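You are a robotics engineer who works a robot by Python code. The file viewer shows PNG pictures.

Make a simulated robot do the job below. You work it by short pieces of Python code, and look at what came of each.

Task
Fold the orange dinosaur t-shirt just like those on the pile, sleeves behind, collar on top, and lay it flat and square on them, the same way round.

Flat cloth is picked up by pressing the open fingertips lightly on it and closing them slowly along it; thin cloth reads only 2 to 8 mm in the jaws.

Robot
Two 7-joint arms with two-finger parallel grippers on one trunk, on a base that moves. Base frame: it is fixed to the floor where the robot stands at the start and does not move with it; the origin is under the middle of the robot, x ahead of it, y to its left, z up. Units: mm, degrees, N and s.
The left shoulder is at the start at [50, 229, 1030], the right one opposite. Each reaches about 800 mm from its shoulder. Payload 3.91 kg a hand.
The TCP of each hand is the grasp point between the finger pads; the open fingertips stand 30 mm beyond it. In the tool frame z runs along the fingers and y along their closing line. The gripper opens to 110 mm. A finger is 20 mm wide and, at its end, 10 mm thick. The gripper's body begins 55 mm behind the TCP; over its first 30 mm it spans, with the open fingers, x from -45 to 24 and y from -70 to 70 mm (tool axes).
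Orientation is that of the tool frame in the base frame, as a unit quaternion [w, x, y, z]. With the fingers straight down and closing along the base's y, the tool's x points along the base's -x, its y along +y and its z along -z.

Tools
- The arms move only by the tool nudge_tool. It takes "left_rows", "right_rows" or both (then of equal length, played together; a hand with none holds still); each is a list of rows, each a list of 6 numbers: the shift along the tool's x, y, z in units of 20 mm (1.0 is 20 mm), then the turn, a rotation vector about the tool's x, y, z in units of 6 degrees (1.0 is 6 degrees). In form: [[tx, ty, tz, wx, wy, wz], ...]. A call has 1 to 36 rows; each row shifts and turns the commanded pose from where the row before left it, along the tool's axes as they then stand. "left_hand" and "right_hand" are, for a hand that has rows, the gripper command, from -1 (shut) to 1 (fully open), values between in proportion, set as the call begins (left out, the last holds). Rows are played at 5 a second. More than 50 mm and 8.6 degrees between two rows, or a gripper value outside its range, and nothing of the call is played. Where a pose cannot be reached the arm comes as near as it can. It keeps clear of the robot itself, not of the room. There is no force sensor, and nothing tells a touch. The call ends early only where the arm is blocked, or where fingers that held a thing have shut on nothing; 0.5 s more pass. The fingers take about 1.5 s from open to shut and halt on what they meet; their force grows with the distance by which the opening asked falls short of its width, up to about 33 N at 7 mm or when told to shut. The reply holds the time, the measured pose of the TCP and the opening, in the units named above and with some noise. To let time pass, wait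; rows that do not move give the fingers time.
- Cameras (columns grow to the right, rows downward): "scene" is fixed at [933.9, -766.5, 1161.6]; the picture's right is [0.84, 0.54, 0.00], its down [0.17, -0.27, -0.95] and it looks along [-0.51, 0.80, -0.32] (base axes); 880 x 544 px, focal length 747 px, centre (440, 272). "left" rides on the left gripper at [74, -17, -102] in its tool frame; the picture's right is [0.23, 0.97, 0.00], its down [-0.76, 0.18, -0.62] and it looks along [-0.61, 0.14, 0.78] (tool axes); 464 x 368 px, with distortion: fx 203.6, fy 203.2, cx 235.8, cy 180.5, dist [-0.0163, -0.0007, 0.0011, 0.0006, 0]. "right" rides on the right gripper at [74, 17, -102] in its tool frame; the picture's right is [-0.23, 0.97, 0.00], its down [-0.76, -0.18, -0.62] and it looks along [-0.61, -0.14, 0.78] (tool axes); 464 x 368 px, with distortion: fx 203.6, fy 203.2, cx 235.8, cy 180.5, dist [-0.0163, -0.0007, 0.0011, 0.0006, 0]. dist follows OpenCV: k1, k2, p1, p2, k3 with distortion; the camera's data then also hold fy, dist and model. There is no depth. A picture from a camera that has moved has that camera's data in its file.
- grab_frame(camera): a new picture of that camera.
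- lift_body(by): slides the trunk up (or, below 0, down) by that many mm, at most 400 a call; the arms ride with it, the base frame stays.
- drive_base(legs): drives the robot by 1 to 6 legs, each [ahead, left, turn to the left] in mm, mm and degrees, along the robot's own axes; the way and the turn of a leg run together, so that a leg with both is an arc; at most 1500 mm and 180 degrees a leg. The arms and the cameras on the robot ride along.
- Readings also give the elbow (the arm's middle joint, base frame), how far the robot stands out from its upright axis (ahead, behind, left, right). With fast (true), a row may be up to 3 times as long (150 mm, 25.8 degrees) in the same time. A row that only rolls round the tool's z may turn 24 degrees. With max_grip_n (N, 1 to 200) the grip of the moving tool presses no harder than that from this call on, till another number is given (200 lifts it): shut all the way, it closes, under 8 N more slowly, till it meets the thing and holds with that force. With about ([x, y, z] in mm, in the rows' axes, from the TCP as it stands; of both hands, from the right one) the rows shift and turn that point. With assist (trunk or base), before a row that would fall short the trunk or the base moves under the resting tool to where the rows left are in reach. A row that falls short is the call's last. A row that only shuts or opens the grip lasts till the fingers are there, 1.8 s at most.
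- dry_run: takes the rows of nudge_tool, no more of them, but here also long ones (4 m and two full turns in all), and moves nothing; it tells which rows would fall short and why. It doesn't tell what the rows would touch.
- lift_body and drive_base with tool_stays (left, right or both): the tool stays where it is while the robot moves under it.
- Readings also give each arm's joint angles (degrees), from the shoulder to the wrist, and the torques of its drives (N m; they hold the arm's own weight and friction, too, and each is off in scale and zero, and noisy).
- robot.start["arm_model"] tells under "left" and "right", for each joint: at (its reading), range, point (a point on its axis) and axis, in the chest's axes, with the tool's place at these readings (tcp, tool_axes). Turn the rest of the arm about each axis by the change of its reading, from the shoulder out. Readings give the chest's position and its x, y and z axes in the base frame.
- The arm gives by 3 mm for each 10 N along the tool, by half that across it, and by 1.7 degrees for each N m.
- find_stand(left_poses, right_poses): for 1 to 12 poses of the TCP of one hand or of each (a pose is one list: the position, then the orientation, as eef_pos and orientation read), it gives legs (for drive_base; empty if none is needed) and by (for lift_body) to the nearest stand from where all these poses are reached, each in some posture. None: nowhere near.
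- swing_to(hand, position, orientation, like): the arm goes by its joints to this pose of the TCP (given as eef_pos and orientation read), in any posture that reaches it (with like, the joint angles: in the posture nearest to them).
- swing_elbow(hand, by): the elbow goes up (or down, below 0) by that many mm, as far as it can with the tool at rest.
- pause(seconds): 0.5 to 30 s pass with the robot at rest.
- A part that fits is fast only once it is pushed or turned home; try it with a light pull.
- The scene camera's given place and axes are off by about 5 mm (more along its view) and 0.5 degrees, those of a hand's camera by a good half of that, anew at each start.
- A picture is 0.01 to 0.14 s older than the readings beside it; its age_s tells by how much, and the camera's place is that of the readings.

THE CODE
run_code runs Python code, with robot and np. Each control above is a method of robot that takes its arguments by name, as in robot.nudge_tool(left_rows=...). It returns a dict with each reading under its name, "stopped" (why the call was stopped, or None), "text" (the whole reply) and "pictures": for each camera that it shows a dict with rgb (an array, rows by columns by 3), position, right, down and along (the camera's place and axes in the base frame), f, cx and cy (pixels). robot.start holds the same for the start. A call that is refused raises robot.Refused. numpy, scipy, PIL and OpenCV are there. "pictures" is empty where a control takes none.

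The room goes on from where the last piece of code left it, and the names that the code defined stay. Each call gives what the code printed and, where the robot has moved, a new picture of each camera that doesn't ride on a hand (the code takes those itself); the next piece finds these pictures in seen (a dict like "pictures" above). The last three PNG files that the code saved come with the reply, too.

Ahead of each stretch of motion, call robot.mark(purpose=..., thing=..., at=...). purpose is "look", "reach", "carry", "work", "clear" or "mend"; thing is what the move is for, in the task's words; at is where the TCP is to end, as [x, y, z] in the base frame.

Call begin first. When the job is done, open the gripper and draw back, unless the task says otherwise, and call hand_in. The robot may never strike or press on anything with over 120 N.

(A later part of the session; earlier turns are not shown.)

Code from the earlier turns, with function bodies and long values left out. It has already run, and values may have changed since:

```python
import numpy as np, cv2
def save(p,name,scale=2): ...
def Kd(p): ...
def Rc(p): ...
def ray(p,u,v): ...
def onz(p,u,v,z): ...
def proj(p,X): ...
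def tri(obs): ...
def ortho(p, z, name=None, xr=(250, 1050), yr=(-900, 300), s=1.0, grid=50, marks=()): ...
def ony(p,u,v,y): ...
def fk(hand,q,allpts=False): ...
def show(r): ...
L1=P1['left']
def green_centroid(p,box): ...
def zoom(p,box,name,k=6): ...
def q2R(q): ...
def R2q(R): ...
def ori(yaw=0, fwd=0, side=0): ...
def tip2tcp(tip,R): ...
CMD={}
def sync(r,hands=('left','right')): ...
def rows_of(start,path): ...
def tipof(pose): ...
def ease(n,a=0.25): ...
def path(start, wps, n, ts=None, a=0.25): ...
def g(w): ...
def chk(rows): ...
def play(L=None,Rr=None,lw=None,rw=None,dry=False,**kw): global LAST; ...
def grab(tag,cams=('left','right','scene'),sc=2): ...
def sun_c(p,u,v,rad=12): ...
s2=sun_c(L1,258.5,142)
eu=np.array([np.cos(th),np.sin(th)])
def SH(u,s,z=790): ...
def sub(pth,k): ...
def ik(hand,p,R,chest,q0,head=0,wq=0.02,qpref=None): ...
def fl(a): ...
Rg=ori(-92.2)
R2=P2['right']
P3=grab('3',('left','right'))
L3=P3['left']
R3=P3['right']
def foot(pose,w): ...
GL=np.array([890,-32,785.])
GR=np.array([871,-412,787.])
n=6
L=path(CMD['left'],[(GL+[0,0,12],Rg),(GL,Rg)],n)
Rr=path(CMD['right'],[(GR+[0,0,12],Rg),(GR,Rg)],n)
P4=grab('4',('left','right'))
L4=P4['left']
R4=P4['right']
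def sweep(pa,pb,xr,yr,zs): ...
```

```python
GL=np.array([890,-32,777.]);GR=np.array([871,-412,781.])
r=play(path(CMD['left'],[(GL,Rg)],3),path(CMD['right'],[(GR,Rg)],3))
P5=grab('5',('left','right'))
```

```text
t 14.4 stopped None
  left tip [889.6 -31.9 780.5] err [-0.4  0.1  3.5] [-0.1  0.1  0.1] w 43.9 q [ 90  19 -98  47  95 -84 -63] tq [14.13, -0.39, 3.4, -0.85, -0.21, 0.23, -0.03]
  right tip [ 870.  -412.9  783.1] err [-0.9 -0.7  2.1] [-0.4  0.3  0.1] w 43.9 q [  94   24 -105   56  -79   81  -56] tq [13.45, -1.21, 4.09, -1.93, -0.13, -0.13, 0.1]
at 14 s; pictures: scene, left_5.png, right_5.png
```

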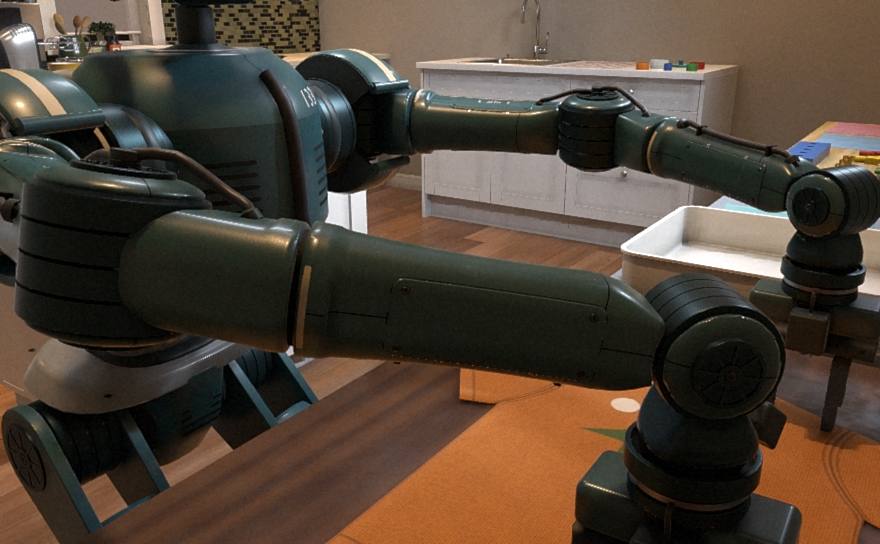

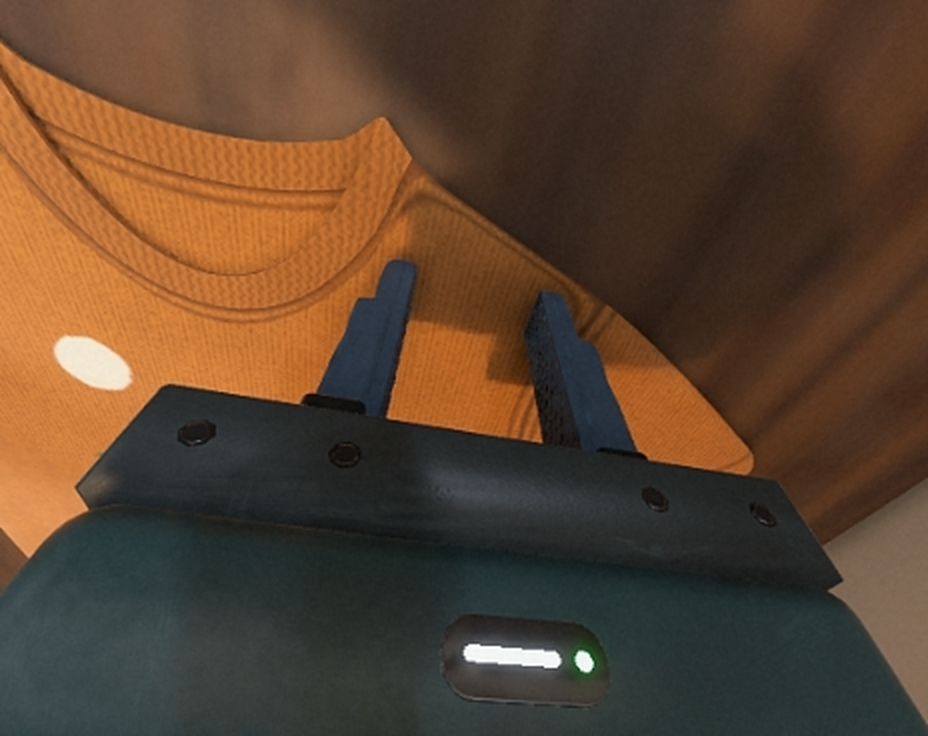

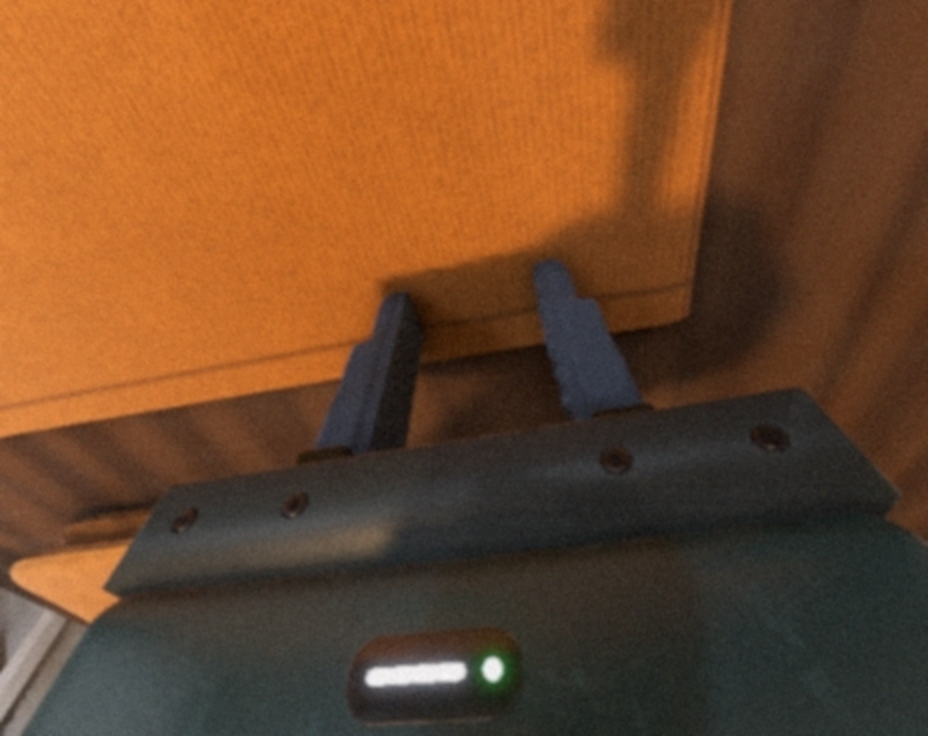

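```python
def hold(h,n=1): return [CMD[h]]*n
for w in [34,24,14,0]:
    r=play(hold('left'),hold('right'),lw=w,rw=w)
P6=grab('6',('left','right'))
```

```text
t 15.2 stopped None
  left tip [889.7 -32.3 780.5] err [-0.3 -0.2  3.5] [-0.2 -0.1  0.1] w 34.2 q [ 90  19 -98  48  95 -84 -63] tq [14.36, -0.11, 2.86, -0.66, -0.1, 0.08, -0.02]
  right tip [ 869.5 -412.6  783.1] err [-1.3 -0.4  2.1] [-0.3  0.3  0.3] w 34.0 q [  94   24 -105   57  -79   81  -56] tq [14.54, -0.36, 4.21, -1.85, -0.19, -0.13, 0.12]
t 20.4 stopped None
  left tip [889.8 -32.6 780.6] err [-0.2 -0.7  3.6] [ 0.2 -0.   0.1] w 24.5 q [ 90  18 -98  47  95 -84 -63] tq [14.62, 0.03, 3.02, -0.44, -0.16, 0.02, -0.02]
  right tip [ 869.7 -413.1  783.2] err [-1.2 -1.   2.2] [-0.2  0.2  0.3] w 24.1 q [  94   24 -105   57  -79   81  -56] tq [14.56, -0.43, 4.09, -2.02, -0.26, -0.03, 0.17]
t 25.6 stopped None
  left tip [889.5 -32.7 780.7] err [-0.7 -0.7  3.7] [-0.  -0.3  0.1] w 12.8 q [ 90  19 -98  48  95 -84 -63] tq [14.46, -0.03, 3.38, -0.25, -0.08, 0.18, -0.02]
  right tip [ 869.3 -412.9  783.1] err [-1.6 -0.8  2.1] [-0.2  0.2  0.1] w 14.5 q [  94   24 -105   57  -79   81  -56] tq [14.69, -0.49, 4.24, -1.86, -0.2, -0.05, 0.18]
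t 30.8 stopped None
  left tip [889.8 -32.9 780.8] err [-0.3 -0.9  3.8] [-0.1 -0.2  0.1] w 3.7 q [ 90  19 -98  48  95 -84 -63] tq [14.3, 0.41, 2.82, -0.25, -0.2, -0.19, -0.02]
  right tip [ 869.9 -412.5  783. ] err [-1.1 -0.4  2. ] [-0.2  0.   0.1] w 4.9 q [  94   24 -105   57  -79   81  -56] tq [14.69, -0.51, 4.26, -1.85, -0.09, 0.07, 0.16]
at 32 s; pictures: scene, left_6.png, right_6.png
```

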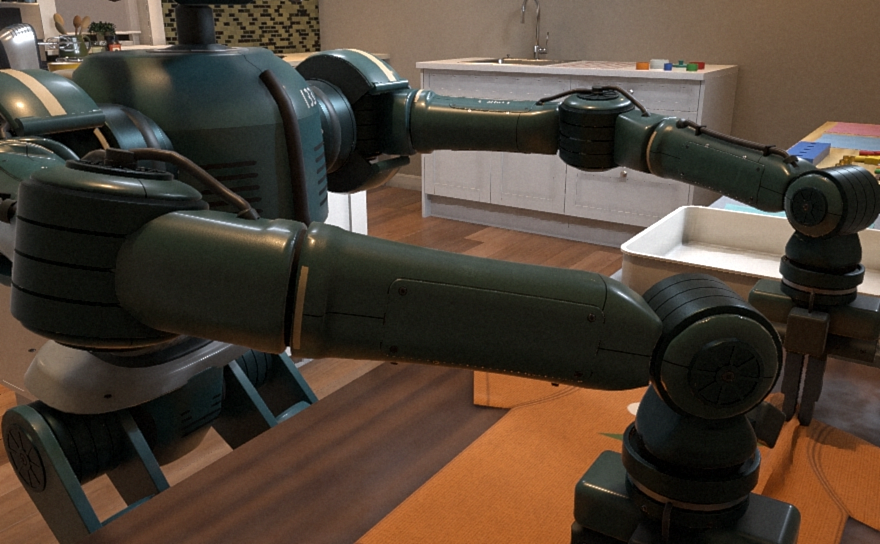

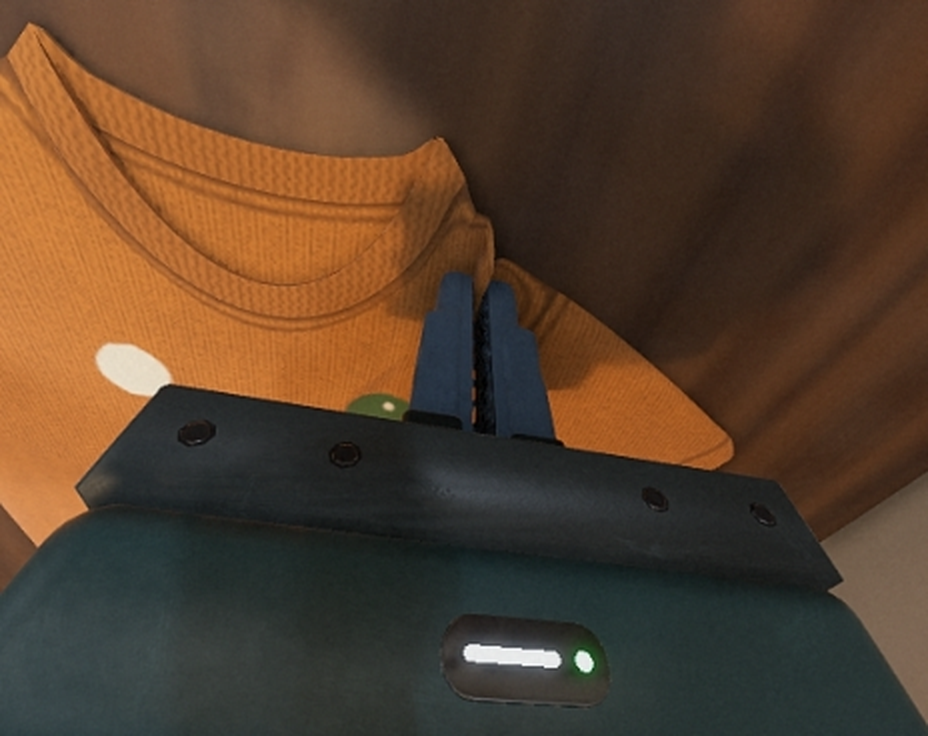

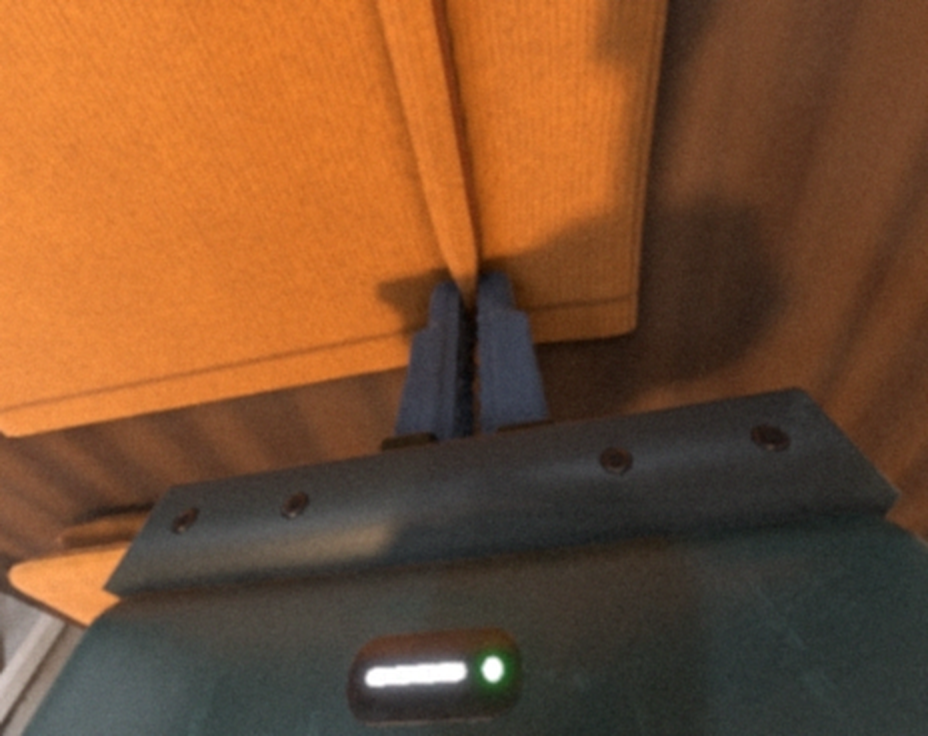

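```python
import datetime
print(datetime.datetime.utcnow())
GL0=np.array([890,-32,781.]);GR0=np.array([871,-412,783.])
ey=np.array([0.05,1,0])
def liftp(h,G,sg):
    G=G+sg*1.5*ey
    return path(CMD[h],[(G+[0,0,40],Rg),(G+[8,0,170],ori(-92.2,18)),(G+[22,0,352],ori(-92.2,42))],20,a=0.3)
L=liftp('left',GL0,1);Rr=liftp('right',GR0,-1)
r=play(L,Rr,dry=True)
if 'every row is in reach' in r['text']:
    robot.mark(purpose='work',thing='orange dinosaur t-shirt: lift by the fold line to turn it face down',at=fl(L[-1][0]))
    r=play(L,Rr)
    P7=grab('7',('left','right'))
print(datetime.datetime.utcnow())
```

```text
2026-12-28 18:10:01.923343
[(np.float64(24.7), np.float64(3.5)), (np.float64(24.6), np.float64(3.4))]
every row is in reach
t 38.1 stopped None
  left tip [ 912.7  -31.1 1133.1] err [ 0.7 -0.6  0.2] [ 0.   0.2 -0. ] w 3.7 q [121  30 -90  70  83 -82 -51] tq [15.53, -1.12, 5.37, -1.62, -0.56, 0.48, 0.0]
  right tip [ 893.4 -412.8 1135. ] err [0.4 0.7 0. ] [-0.2  0.1  0.2] w 3.1 q [127  33 -98  75 -91  78 -46] tq [13.33, -2.27, 5.69, -3.5, -0.56, -0.44, 0.12]
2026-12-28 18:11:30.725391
at 39 s; pictures: scene, left_7.png, right_7.png
```

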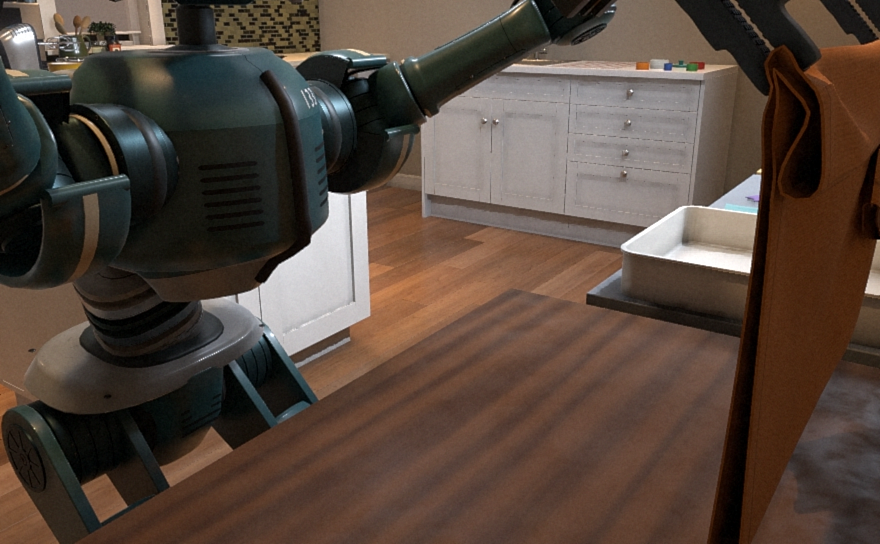

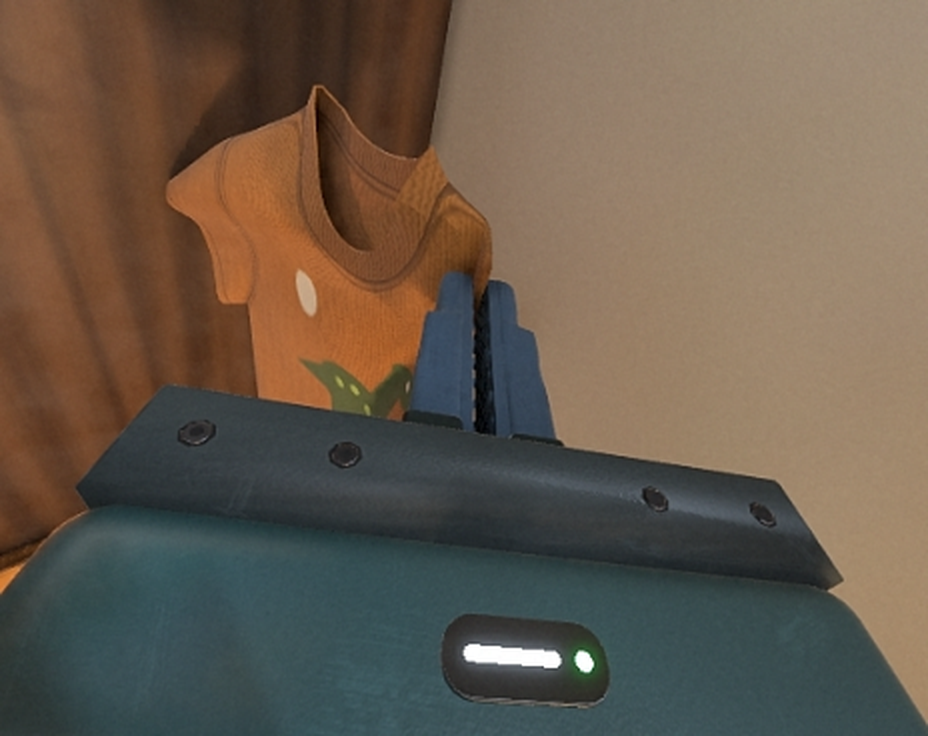

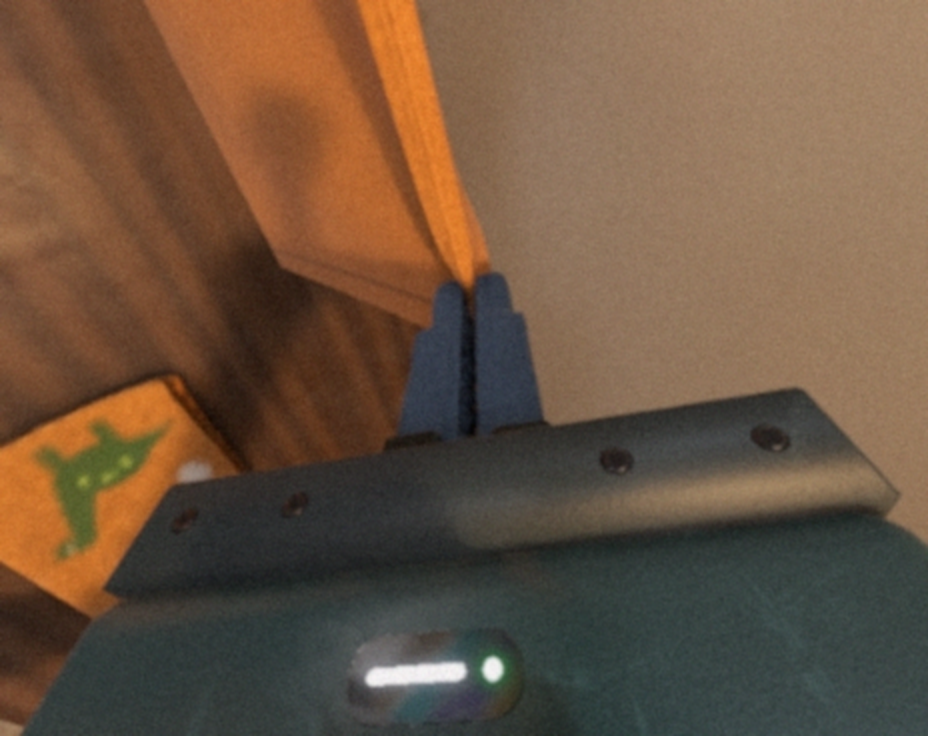

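```python
L7=P7['left']
print(L7['position'])
for nm,u,v in [('tip',167,185),('cuffmid',200,222),('cufflow',220,300),('pit',248,302),('shseam',228,140),('neck',318,87),('shadow',175,165)]:
    print(nm,[onz(L7,u/2,v/2,z).round() for z in (783,810,850,900,1000)])
zoom(L7,(60,20,260,200),'z.png',6)
print(onz(P7['right'],282/2,266/2,870),onz(P7['right'],282/2,266/2,900))
```

```text
[ 814.9   43.5 1221.9]
tip [array([ 880., -104.,  783.]), array([876., -95., 810.]), array([870., -81., 850.]), array([863., -65., 900.]), array([ 848.,  -31., 1000.])]
cuffmid [array([ 899., -139.,  783.]), array([ 894., -128.,  810.]), array([ 887., -112.,  850.]), array([877., -91., 900.]), array([ 858.,  -49., 1000.])]
cufflow [array([ 902., -227.,  783.]), array([ 897., -211.,  810.]), array([ 889., -186.,  850.]), array([ 879., -155.,  900.]), array([ 859.,  -93., 1000.])]
pit [array([ 930., -237.,  783.]), array([ 923., -220.,  810.]), array([ 912., -194.,  850.]), array([ 899., -162.,  900.]), array([ 873.,  -98., 1000.])]
shseam [array([935., -67., 783.]), array([928., -60., 810.]), array([917., -50., 850.]), array([903., -38., 900.]), array([ 876.,  -12., 1000.])]
neck [array([1022.,  -19.,  783.]), array([1009.,  -15.,  810.]), array([990.,  -9., 850.]), array([967.,  -2., 900.]), array([ 920.,   12., 1000.])]
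shadow [array([890., -87., 783.]), array([885., -79., 810.]), array([878., -67., 850.]), array([870., -53., 900.]), array([ 853.,  -23., 1000.])]
[ 888.45851863 -447.27700136  870.        ] [ 882.93844541 -438.69488117  900.        ]
at 39 s; pictures: z.png
```

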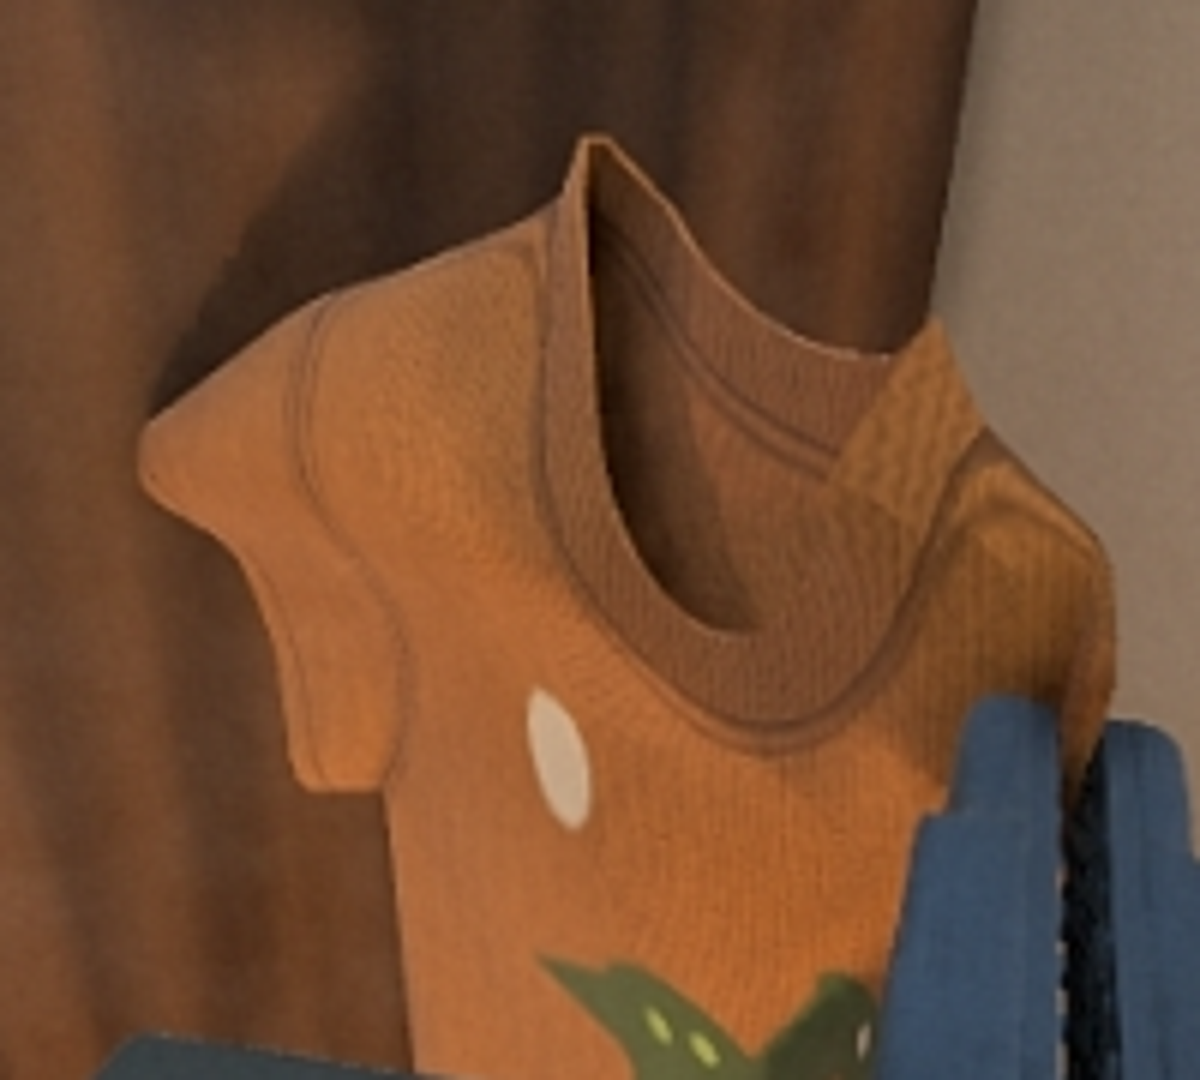

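```python
def layp(h,G,sg):
    G=G+sg*1.5*ey
    e=np.r_[eu,0]
    def W(d,z): return G+d*e+[0,0,z]
    return path(CMD[h],[(W(46,336),ori(-92.2,43)),(W(10,312),ori(-92.2,41)),(W(-90,222),ori(-92.2,33)),(W(-220,100),ori(-92.2,20)),(W(-300,28),ori(-92.2,12)),(W(-325,14),ori(-92.2,10))],30,a=0.2)
L=layp('left',GL0,1);Rr=layp('right',GR0,-1)
r=play(L,Rr,dry=True)
print(tipof(L[-1]),tipof(Rr[-1]))
if 'every row is in reach' in r['text']:
    robot.mark(purpose='work',thing='orange dinosaur t-shirt: lay it face down with the first side folded in',at=fl(L[-1][0]))
    r=play(L,Rr)
    P8=grab('8',('left','right'))
```

```text
[(np.float64(23.4), np.float64(1.6)), (np.float64(23.4), np.float64(1.6))]
left hand would fall short: row 27, 28, 29 (row 27: joint 4 at its end (1 is at the shoulder); short by 7.0 mm and 0.0 degrees; the last pose is in reach with the trunk moved by -100.0 mm; with assist the robot looks for a place from which the rows are in reach)
right hand would fall short: row 25, 26, 27, 28, 29 (row 25: joint 4 at its end (1 is at the shoulder); short by 9.0 mm and 1.0 degrees; the last pose is in reach with the trunk moved by 100.0 mm; with assist the robot looks for a place from which the rows are in reach)
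[565.31455217 -18.02396205 795.        ] [ 546.16455217 -401.02396205  797.        ]
at 39 s; pictures: scene
```

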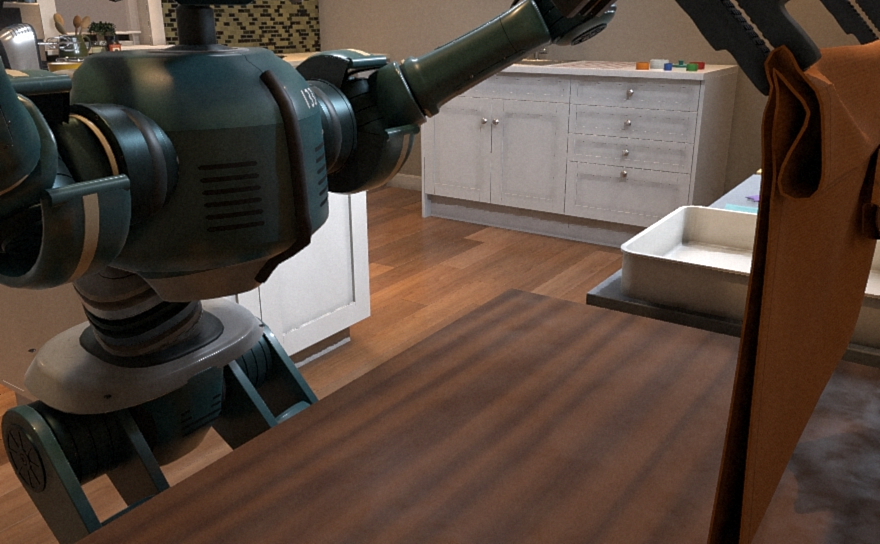

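```python
chest=np.array([268,-213,1030.])
for dz in [100,130,160]:
    for h,tip,f in [('left',[565,-18,795],8),('right',[546,-401,797],8),('right',[520,-401,830],0),('left',[885,-115,780],0)]:
        R=ori(-92.2,f);p=tip2tcp(tip,R);w=p-190*R[:,2]
        print(dz,h,round(np.linalg.norm(w-(chest+[50,229 if h=='left' else -229,dz]))),end=' | ')
    print()
robot.mark(purpose='work',thing='orange dinosaur t-shirt: lay it face down with the first side folded in',at=fl(L[-1][0]))
r=robot.lift_body(by=140,tool_stays='both');show(r);LAST=r
print([ (np.array(r[h+'_eef_pos'])-CMD[h][0]).round(1) for h in CMD])
sync(r)
def layp(h,G,sg):
    G=G+sg*1.5*ey
    e=np.r_[eu,0]
    def W(d,z): return G+d*e+[0,0,z]
    return path(CMD[h],[(W(46,336),ori(-92.2,43)),(W(10,312),ori(-92.2,41)),(W(-90,222),ori(-92.2,33)),(W(-220,100),ori(-92.2,19)),(W(-300,28),ori(-92.2,10)),(W(-325,14),ori(-92.2,8))],30,a=0.2)
L=layp('left',GL0,1);Rr=layp('right',GR0,-1)
r=play(L,Rr,dry=True)
if 'every row is in reach' in r['text']:
    r=play(L,Rr)
    P8=grab('8',('left','right'))
```

```text
100 left 248 | 100 right 232 | 100 right 221 | 100 left 596 | 
130 left 264 | 130 right 248 | 130 right 234 | 130 left 604 | 
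160 left 282 | 160 right 267 | 160 right 249 | 160 left 612 | 
t 41.7 stopped None
left [ 892.2  -30.6 1155.1] [0.248 0.674 0.647 0.256] w 3.7 q [111.  37. -98.  88.  73. -70. -37.] elb [ 561.  187. 1260.]
right [ 873.4 -411.8 1156.5] [0.248 0.671 0.65  0.256] w 3.1 q [ 118.   40. -105.   93. -103.   66.  -32.] elb [ 540. -629. 1280.]
base [267.4, -212.7, -0.2] chest [267.9, -213.2, 1169.5] out [650.0, 300.0, 470.0, 480.0]
[array([ 0.2, -0.1, -0.2]), array([ 0.5,  1.7, -0.8])]
[(np.float64(23.4), np.float64(1.8)), (np.float64(23.3), np.float64(1.8))]
every row is in reach
t 48.4 stopped None
  left tip [566.4 -19.1 794.8] err [ 1.  -1.2 -0.2] [ 0.2 -0.2  0.3] w 3.6 q [  81   54 -119  135   49  -69    0] tq [8.45, 1.11, 3.83, 2.74, -0.21, -0.12, 0.0]
  right tip [ 546.5 -400.5  797.8] err [0.2 0.5 0.8] [-0.  -0.3  0.1] w 3.1 q [  84   52 -124  138 -132   69   10] tq [8.2, 0.34, 3.49, 1.52, -0.07, -0.04, 0.15]
at 48 s; pictures: scene, left_8.png, right_8.png
```

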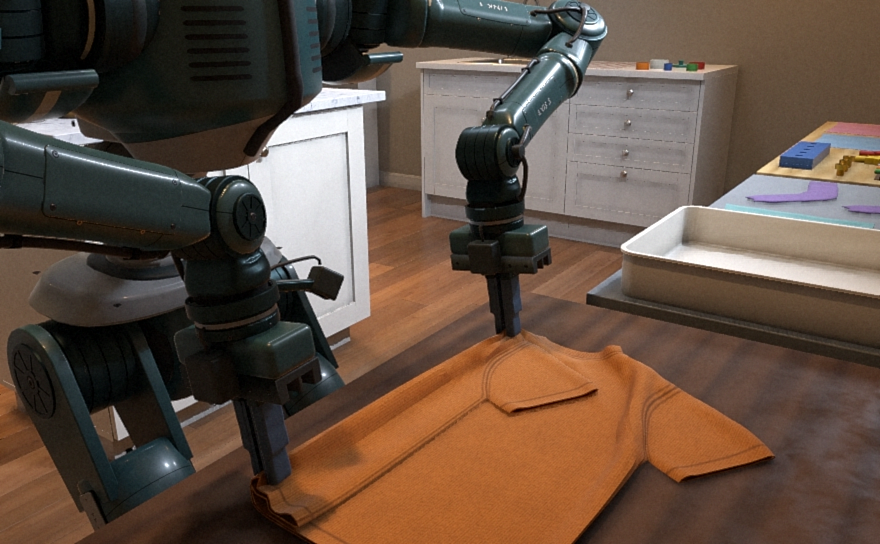

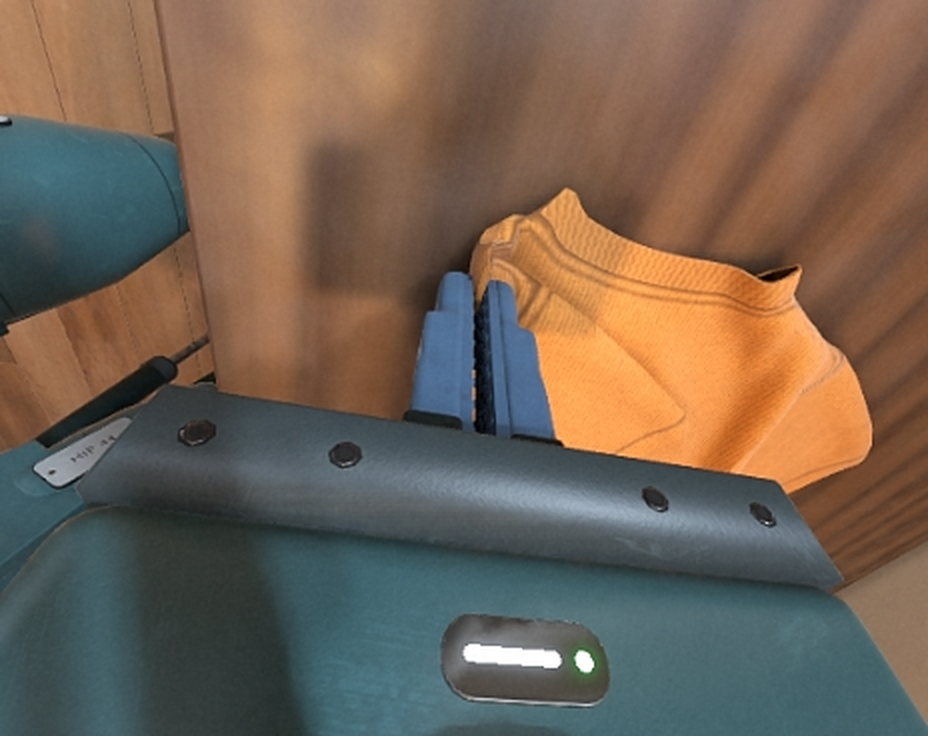

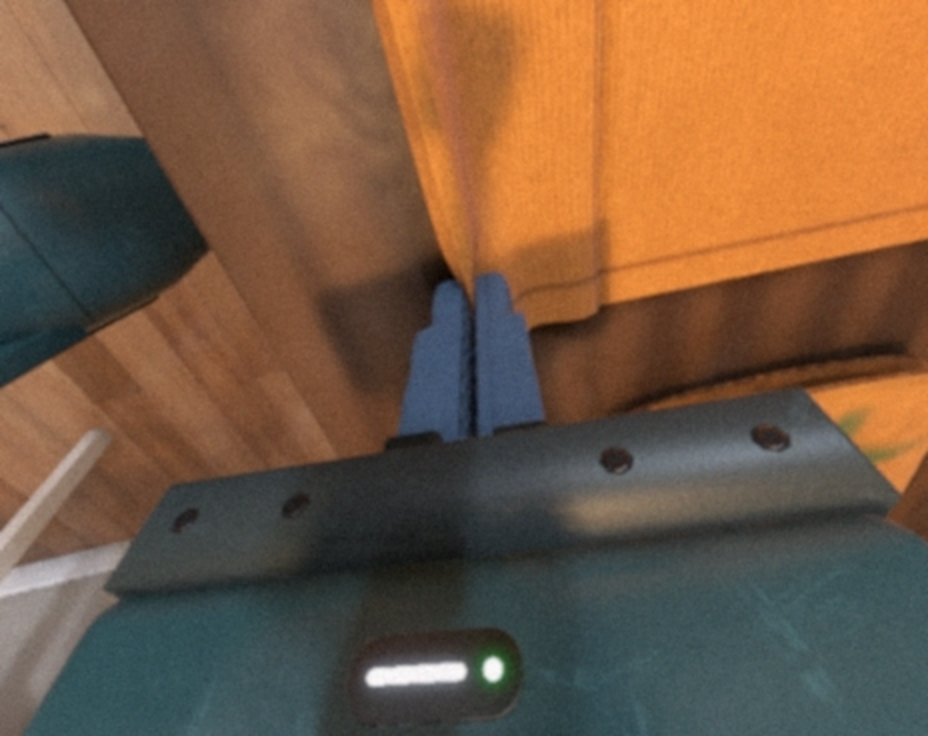

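```python
S8=seen['scene']
ortho(S8,789,'o_scene.png',xr=(480,960),yr=(-470,80),s=2)
ortho(P8['left'],785,'o_left.png',xr=(480,960),yr=(-200,80),s=2)
ortho(P8['right'],787,'o_right.png',xr=(480,960),yr=(-520,-280),s=2)
```

```text
at 48 s; pictures: o_scene.png, o_left.png, o_right.png
```

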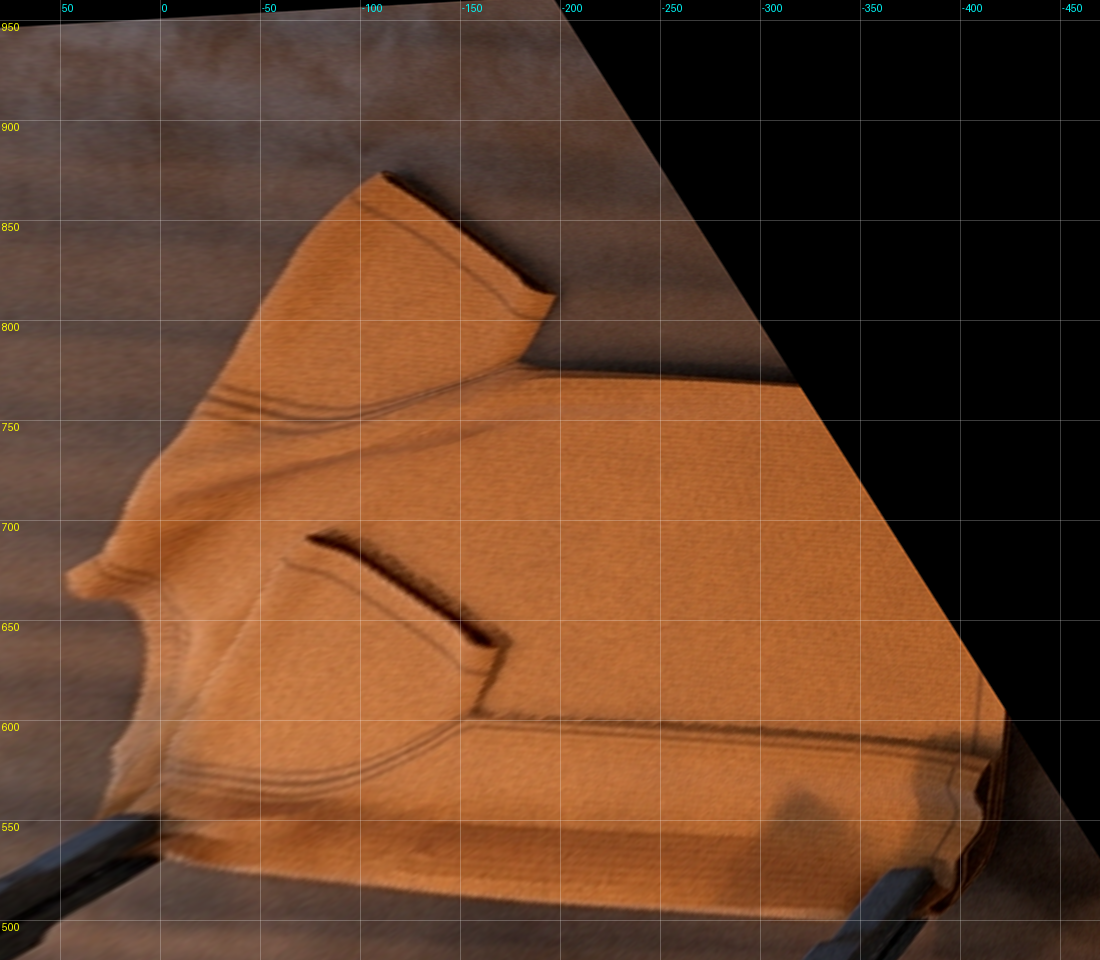

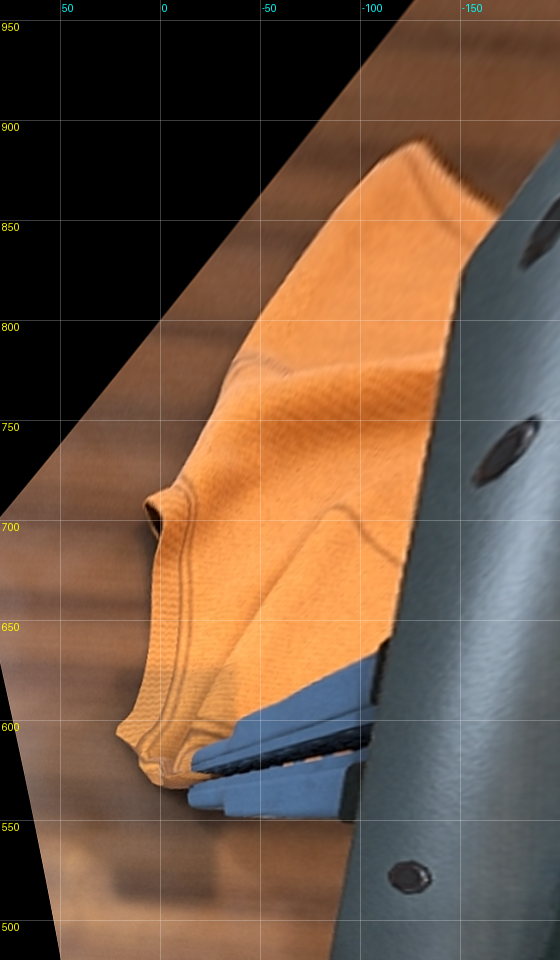

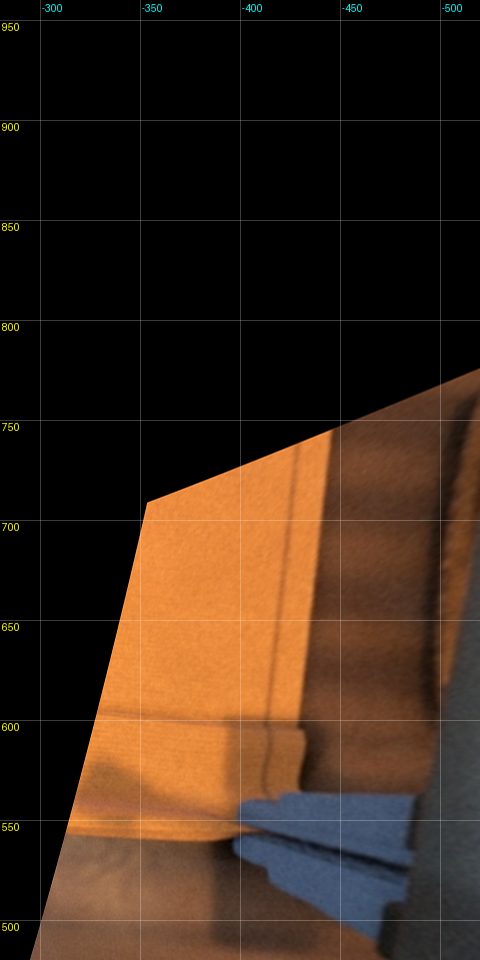

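```python
def relp(h,goal):
    t=tipof(CMD[h]);e=np.r_[eu,0]
    a=path(CMD[h],[(t-7*e+[0,0,1],ori(-92.2,7)),(t-16*e+[0,0,8],ori(-92.2,4)),(t-20*e+[0,0,45],ori(-92.2,0))],8,ts=np.array([.35,.65,1]),a=0.1)
    t2=tipof(a[-1])
    b=path(a[-1],[(t2*0.75+goal*0.25+[0,0,45],Rg),(t2*0.25+goal*0.75+[0,0,40],Rg),(goal,Rg)],13,a=0.25)
    return a+b
HL=np.array([855,-128,835.]);HR=np.array([755,-420,835.])
L=relp('left',HL);Rr=relp('right',HR)
r=play(L,Rr,dry=True)
if 'every row is in reach' in r['text']:
    robot.mark(purpose='reach',thing='orange dinosaur t-shirt: let go of the crease, on to the far sleeve and far hem corner',at=fl(L[-1][0]))
    r=play(L,Rr,lw=32,rw=32)
    P9=grab('9',('left','right'))
```

```text
[(np.float64(36.4), np.float64(1.6)), (np.float64(27.5), np.float64(1.6))]
every row is in reach
t 53.1 stopped None
  left tip [ 856.  -127.9  834.8] err [ 0.9  0.  -0.2] [ 0.2 -0.2  0.3] w 31.6 q [  84   10 -103   51   94  -75  -50] tq [18.39, 0.39, 4.29, -0.29, -0.16, 0.09, 0.03]
  right tip [ 755.  -420.   835.8] err [0.  0.1 0.8] [-0.2  0.  -0.3] w 32.1 q [  91   40 -112   92  -90   68  -36] tq [12.85, -0.83, 5.87, -1.32, -0.18, -0.12, 0.2]
at 53 s; pictures: scene, left_9.png, right_9.png
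```

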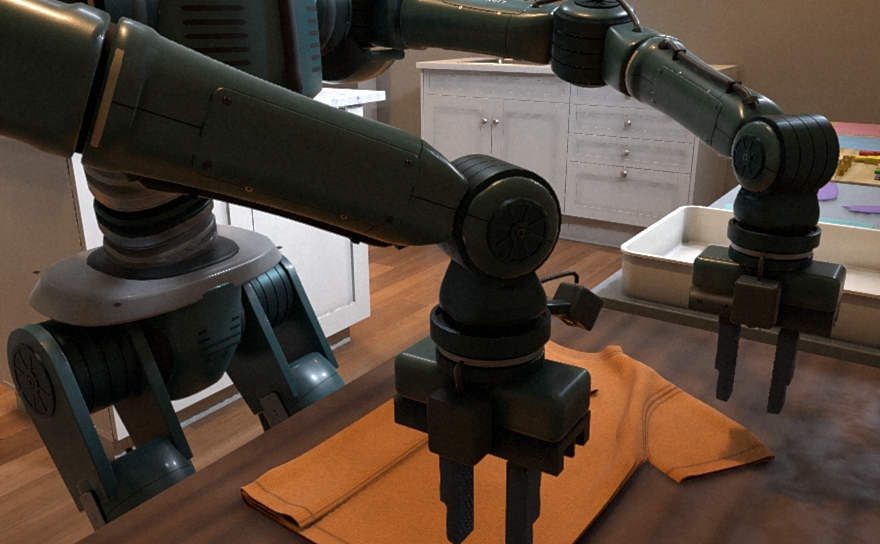

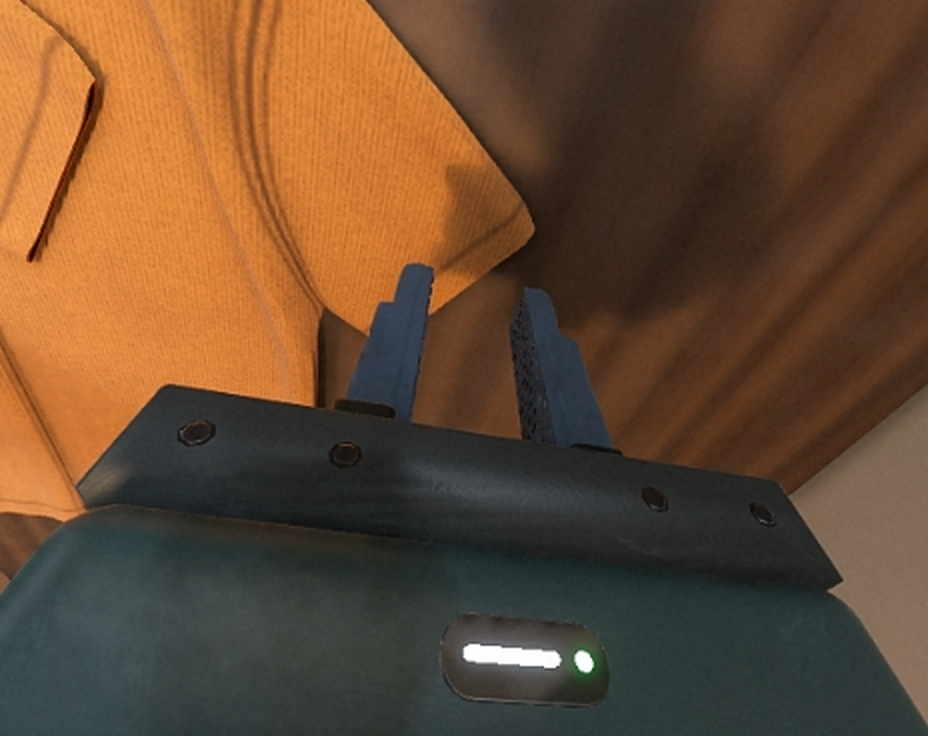

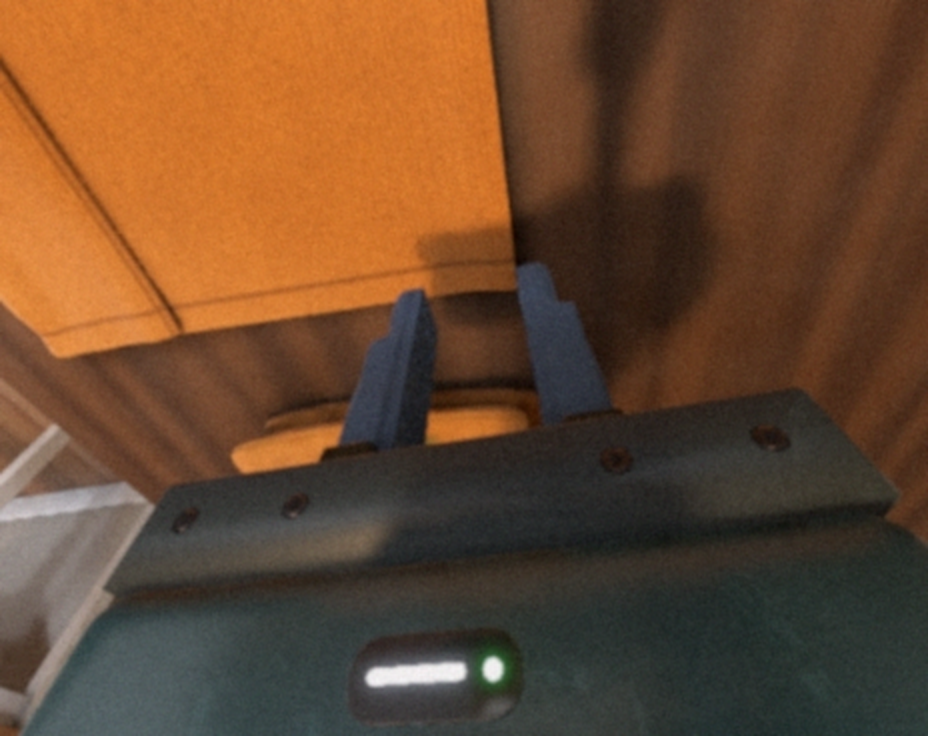

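```python
S9=seen['scene'];L9=P9['left'];R9=P9['right']
ortho(S9,786,'o_scene.png',xr=(480,960),yr=(-470,80),s=2)
ortho(L9,783,'o_left.png',xr=(480,960),yr=(-470,80),s=2,marks=foot(CMD['left'],32))
ortho(R9,786,'o_right.png',xr=(480,960),yr=(-520,-280),s=2,marks=foot(CMD['right'],32))
print('tip',tri([(L9,534/2,230/2),(S9,773,457)]))
print('tip1',tri([(L9,96/2,82/2),(S9,597,388)]))
print('pit',tri([(L9,322/2,312/2),(S9,645,460)]))
print('flapcorner',tri([(R9,180/2,333/2),(S9,300,529)]))
print('creasecorner',tri([(R9,60/2,356/2),(S9,242,491)]))
```

```text
tip (array([ 878.06812445, -114.00823829,  790.56333603]), [4.4, 4.4])
tip1 (array([703.45523077, -89.97389807, 794.15397288]), [7.5, 7.5])
pit (array([ 782.7369189 , -178.78816852,  786.90782866]), [5.1, 5.1])
flapcorner (array([ 591.65884113, -423.02589963,  793.94546683]), [2.6, 2.6])
creasecorner (array([ 521.43716208, -415.69347571,  797.55225104]), [1.8, 1.8])
at 53 s; pictures: o_scene.png, o_left.png, o_right.png
```

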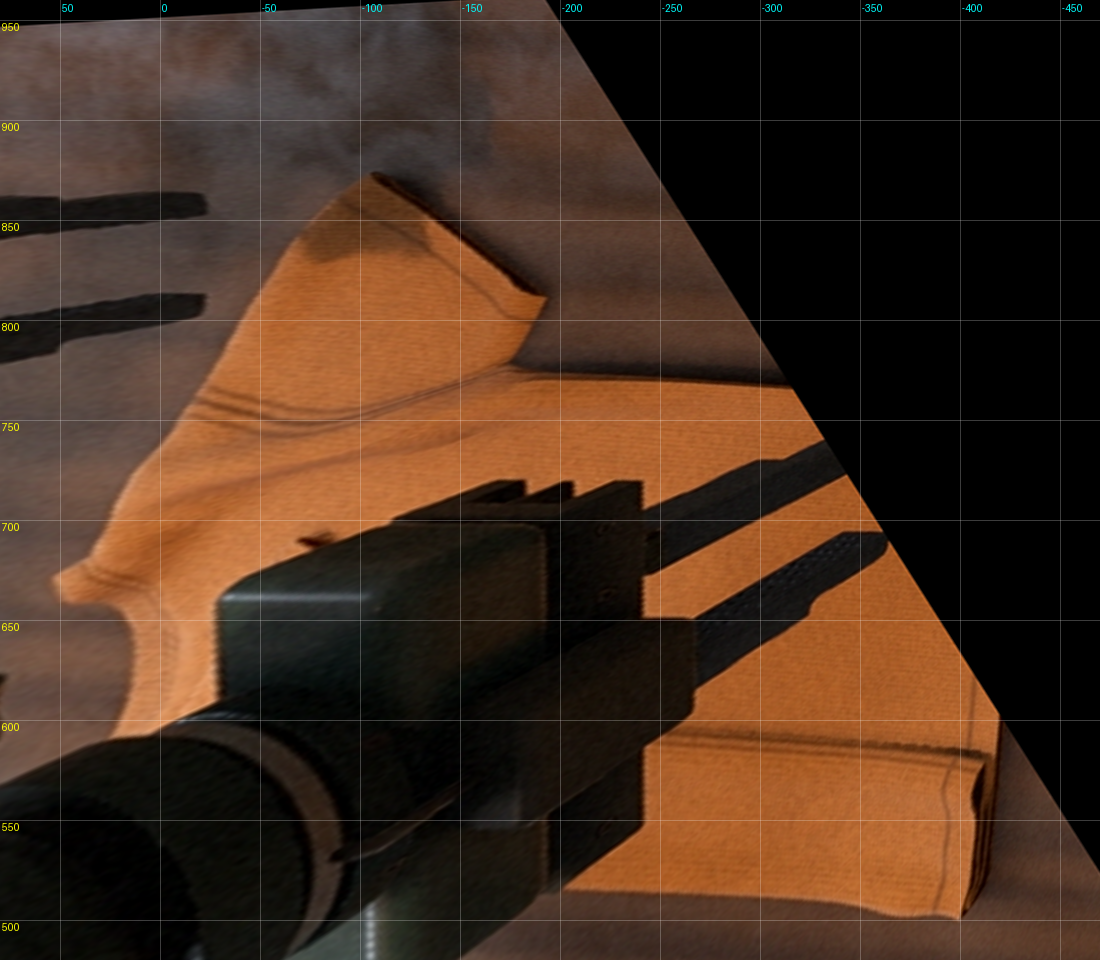

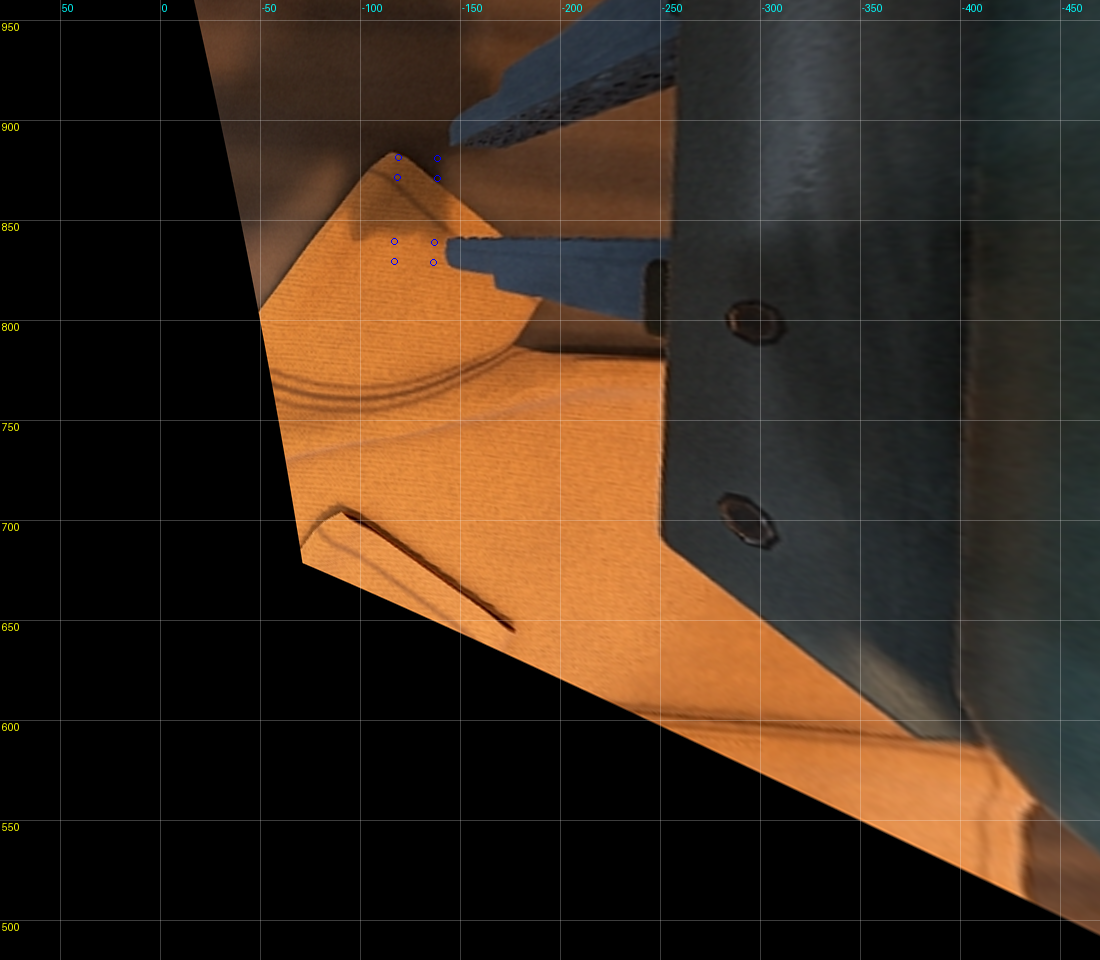

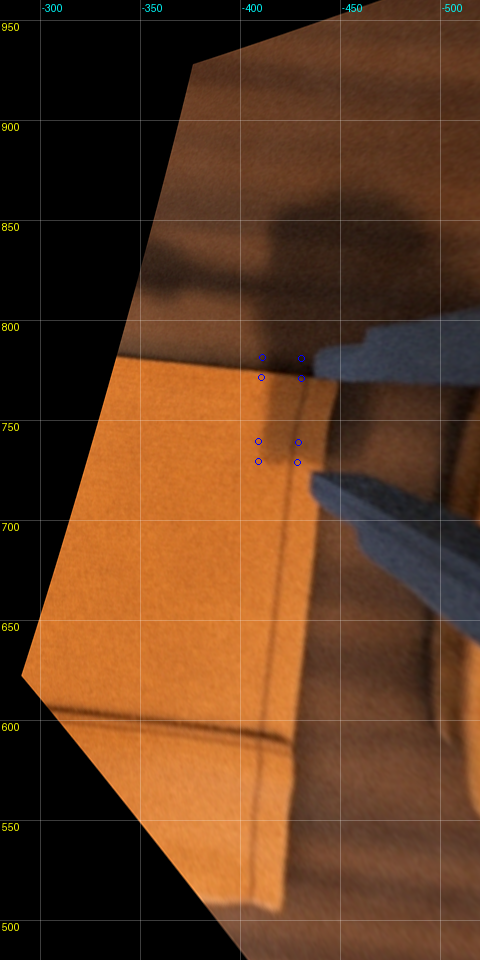

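```python
Rg2=ori(-93.5)
GL=np.array([854,-119,778.]);GR=np.array([752,-423,781.])
robot.mark(purpose='reach',thing='orange dinosaur t-shirt, far sleeve and far hem corner',at=fl(GL+[0,0,30]))
n=7
L=path(CMD['left'],[(GL+[0,0,18],Rg2),(GL,Rg2)],n,a=0.4)
Rr=path(CMD['right'],[(GR+[0,0,18],Rg2),(GR,Rg2)],n,a=0.4)
r=play(L,Rr)
P10=grab('10',('left','right'))
```

```text
t 54.9 stopped None
  left tip [ 856.  -118.5  781. ] err [1.8 0.4 3. ] [ 0.2 -0.3  0.4] w 31.6 q [  78    8 -103   45   91  -71  -55] tq [15.7, -0.11, 3.29, 0.12, -0.1, 0.21, -0.01]
  right tip [ 751.8 -423.3  782.7] err [-0.3 -0.1  1.7] [-0.3 -0.2 -0.2] w 32.1 q [  85   38 -114   88  -94   63  -34] tq [12.47, -0.32, 5.23, -0.37, -0.16, -0.05, 0.22]
at 55 s; pictures: scene, left_10.png, right_10.png
```

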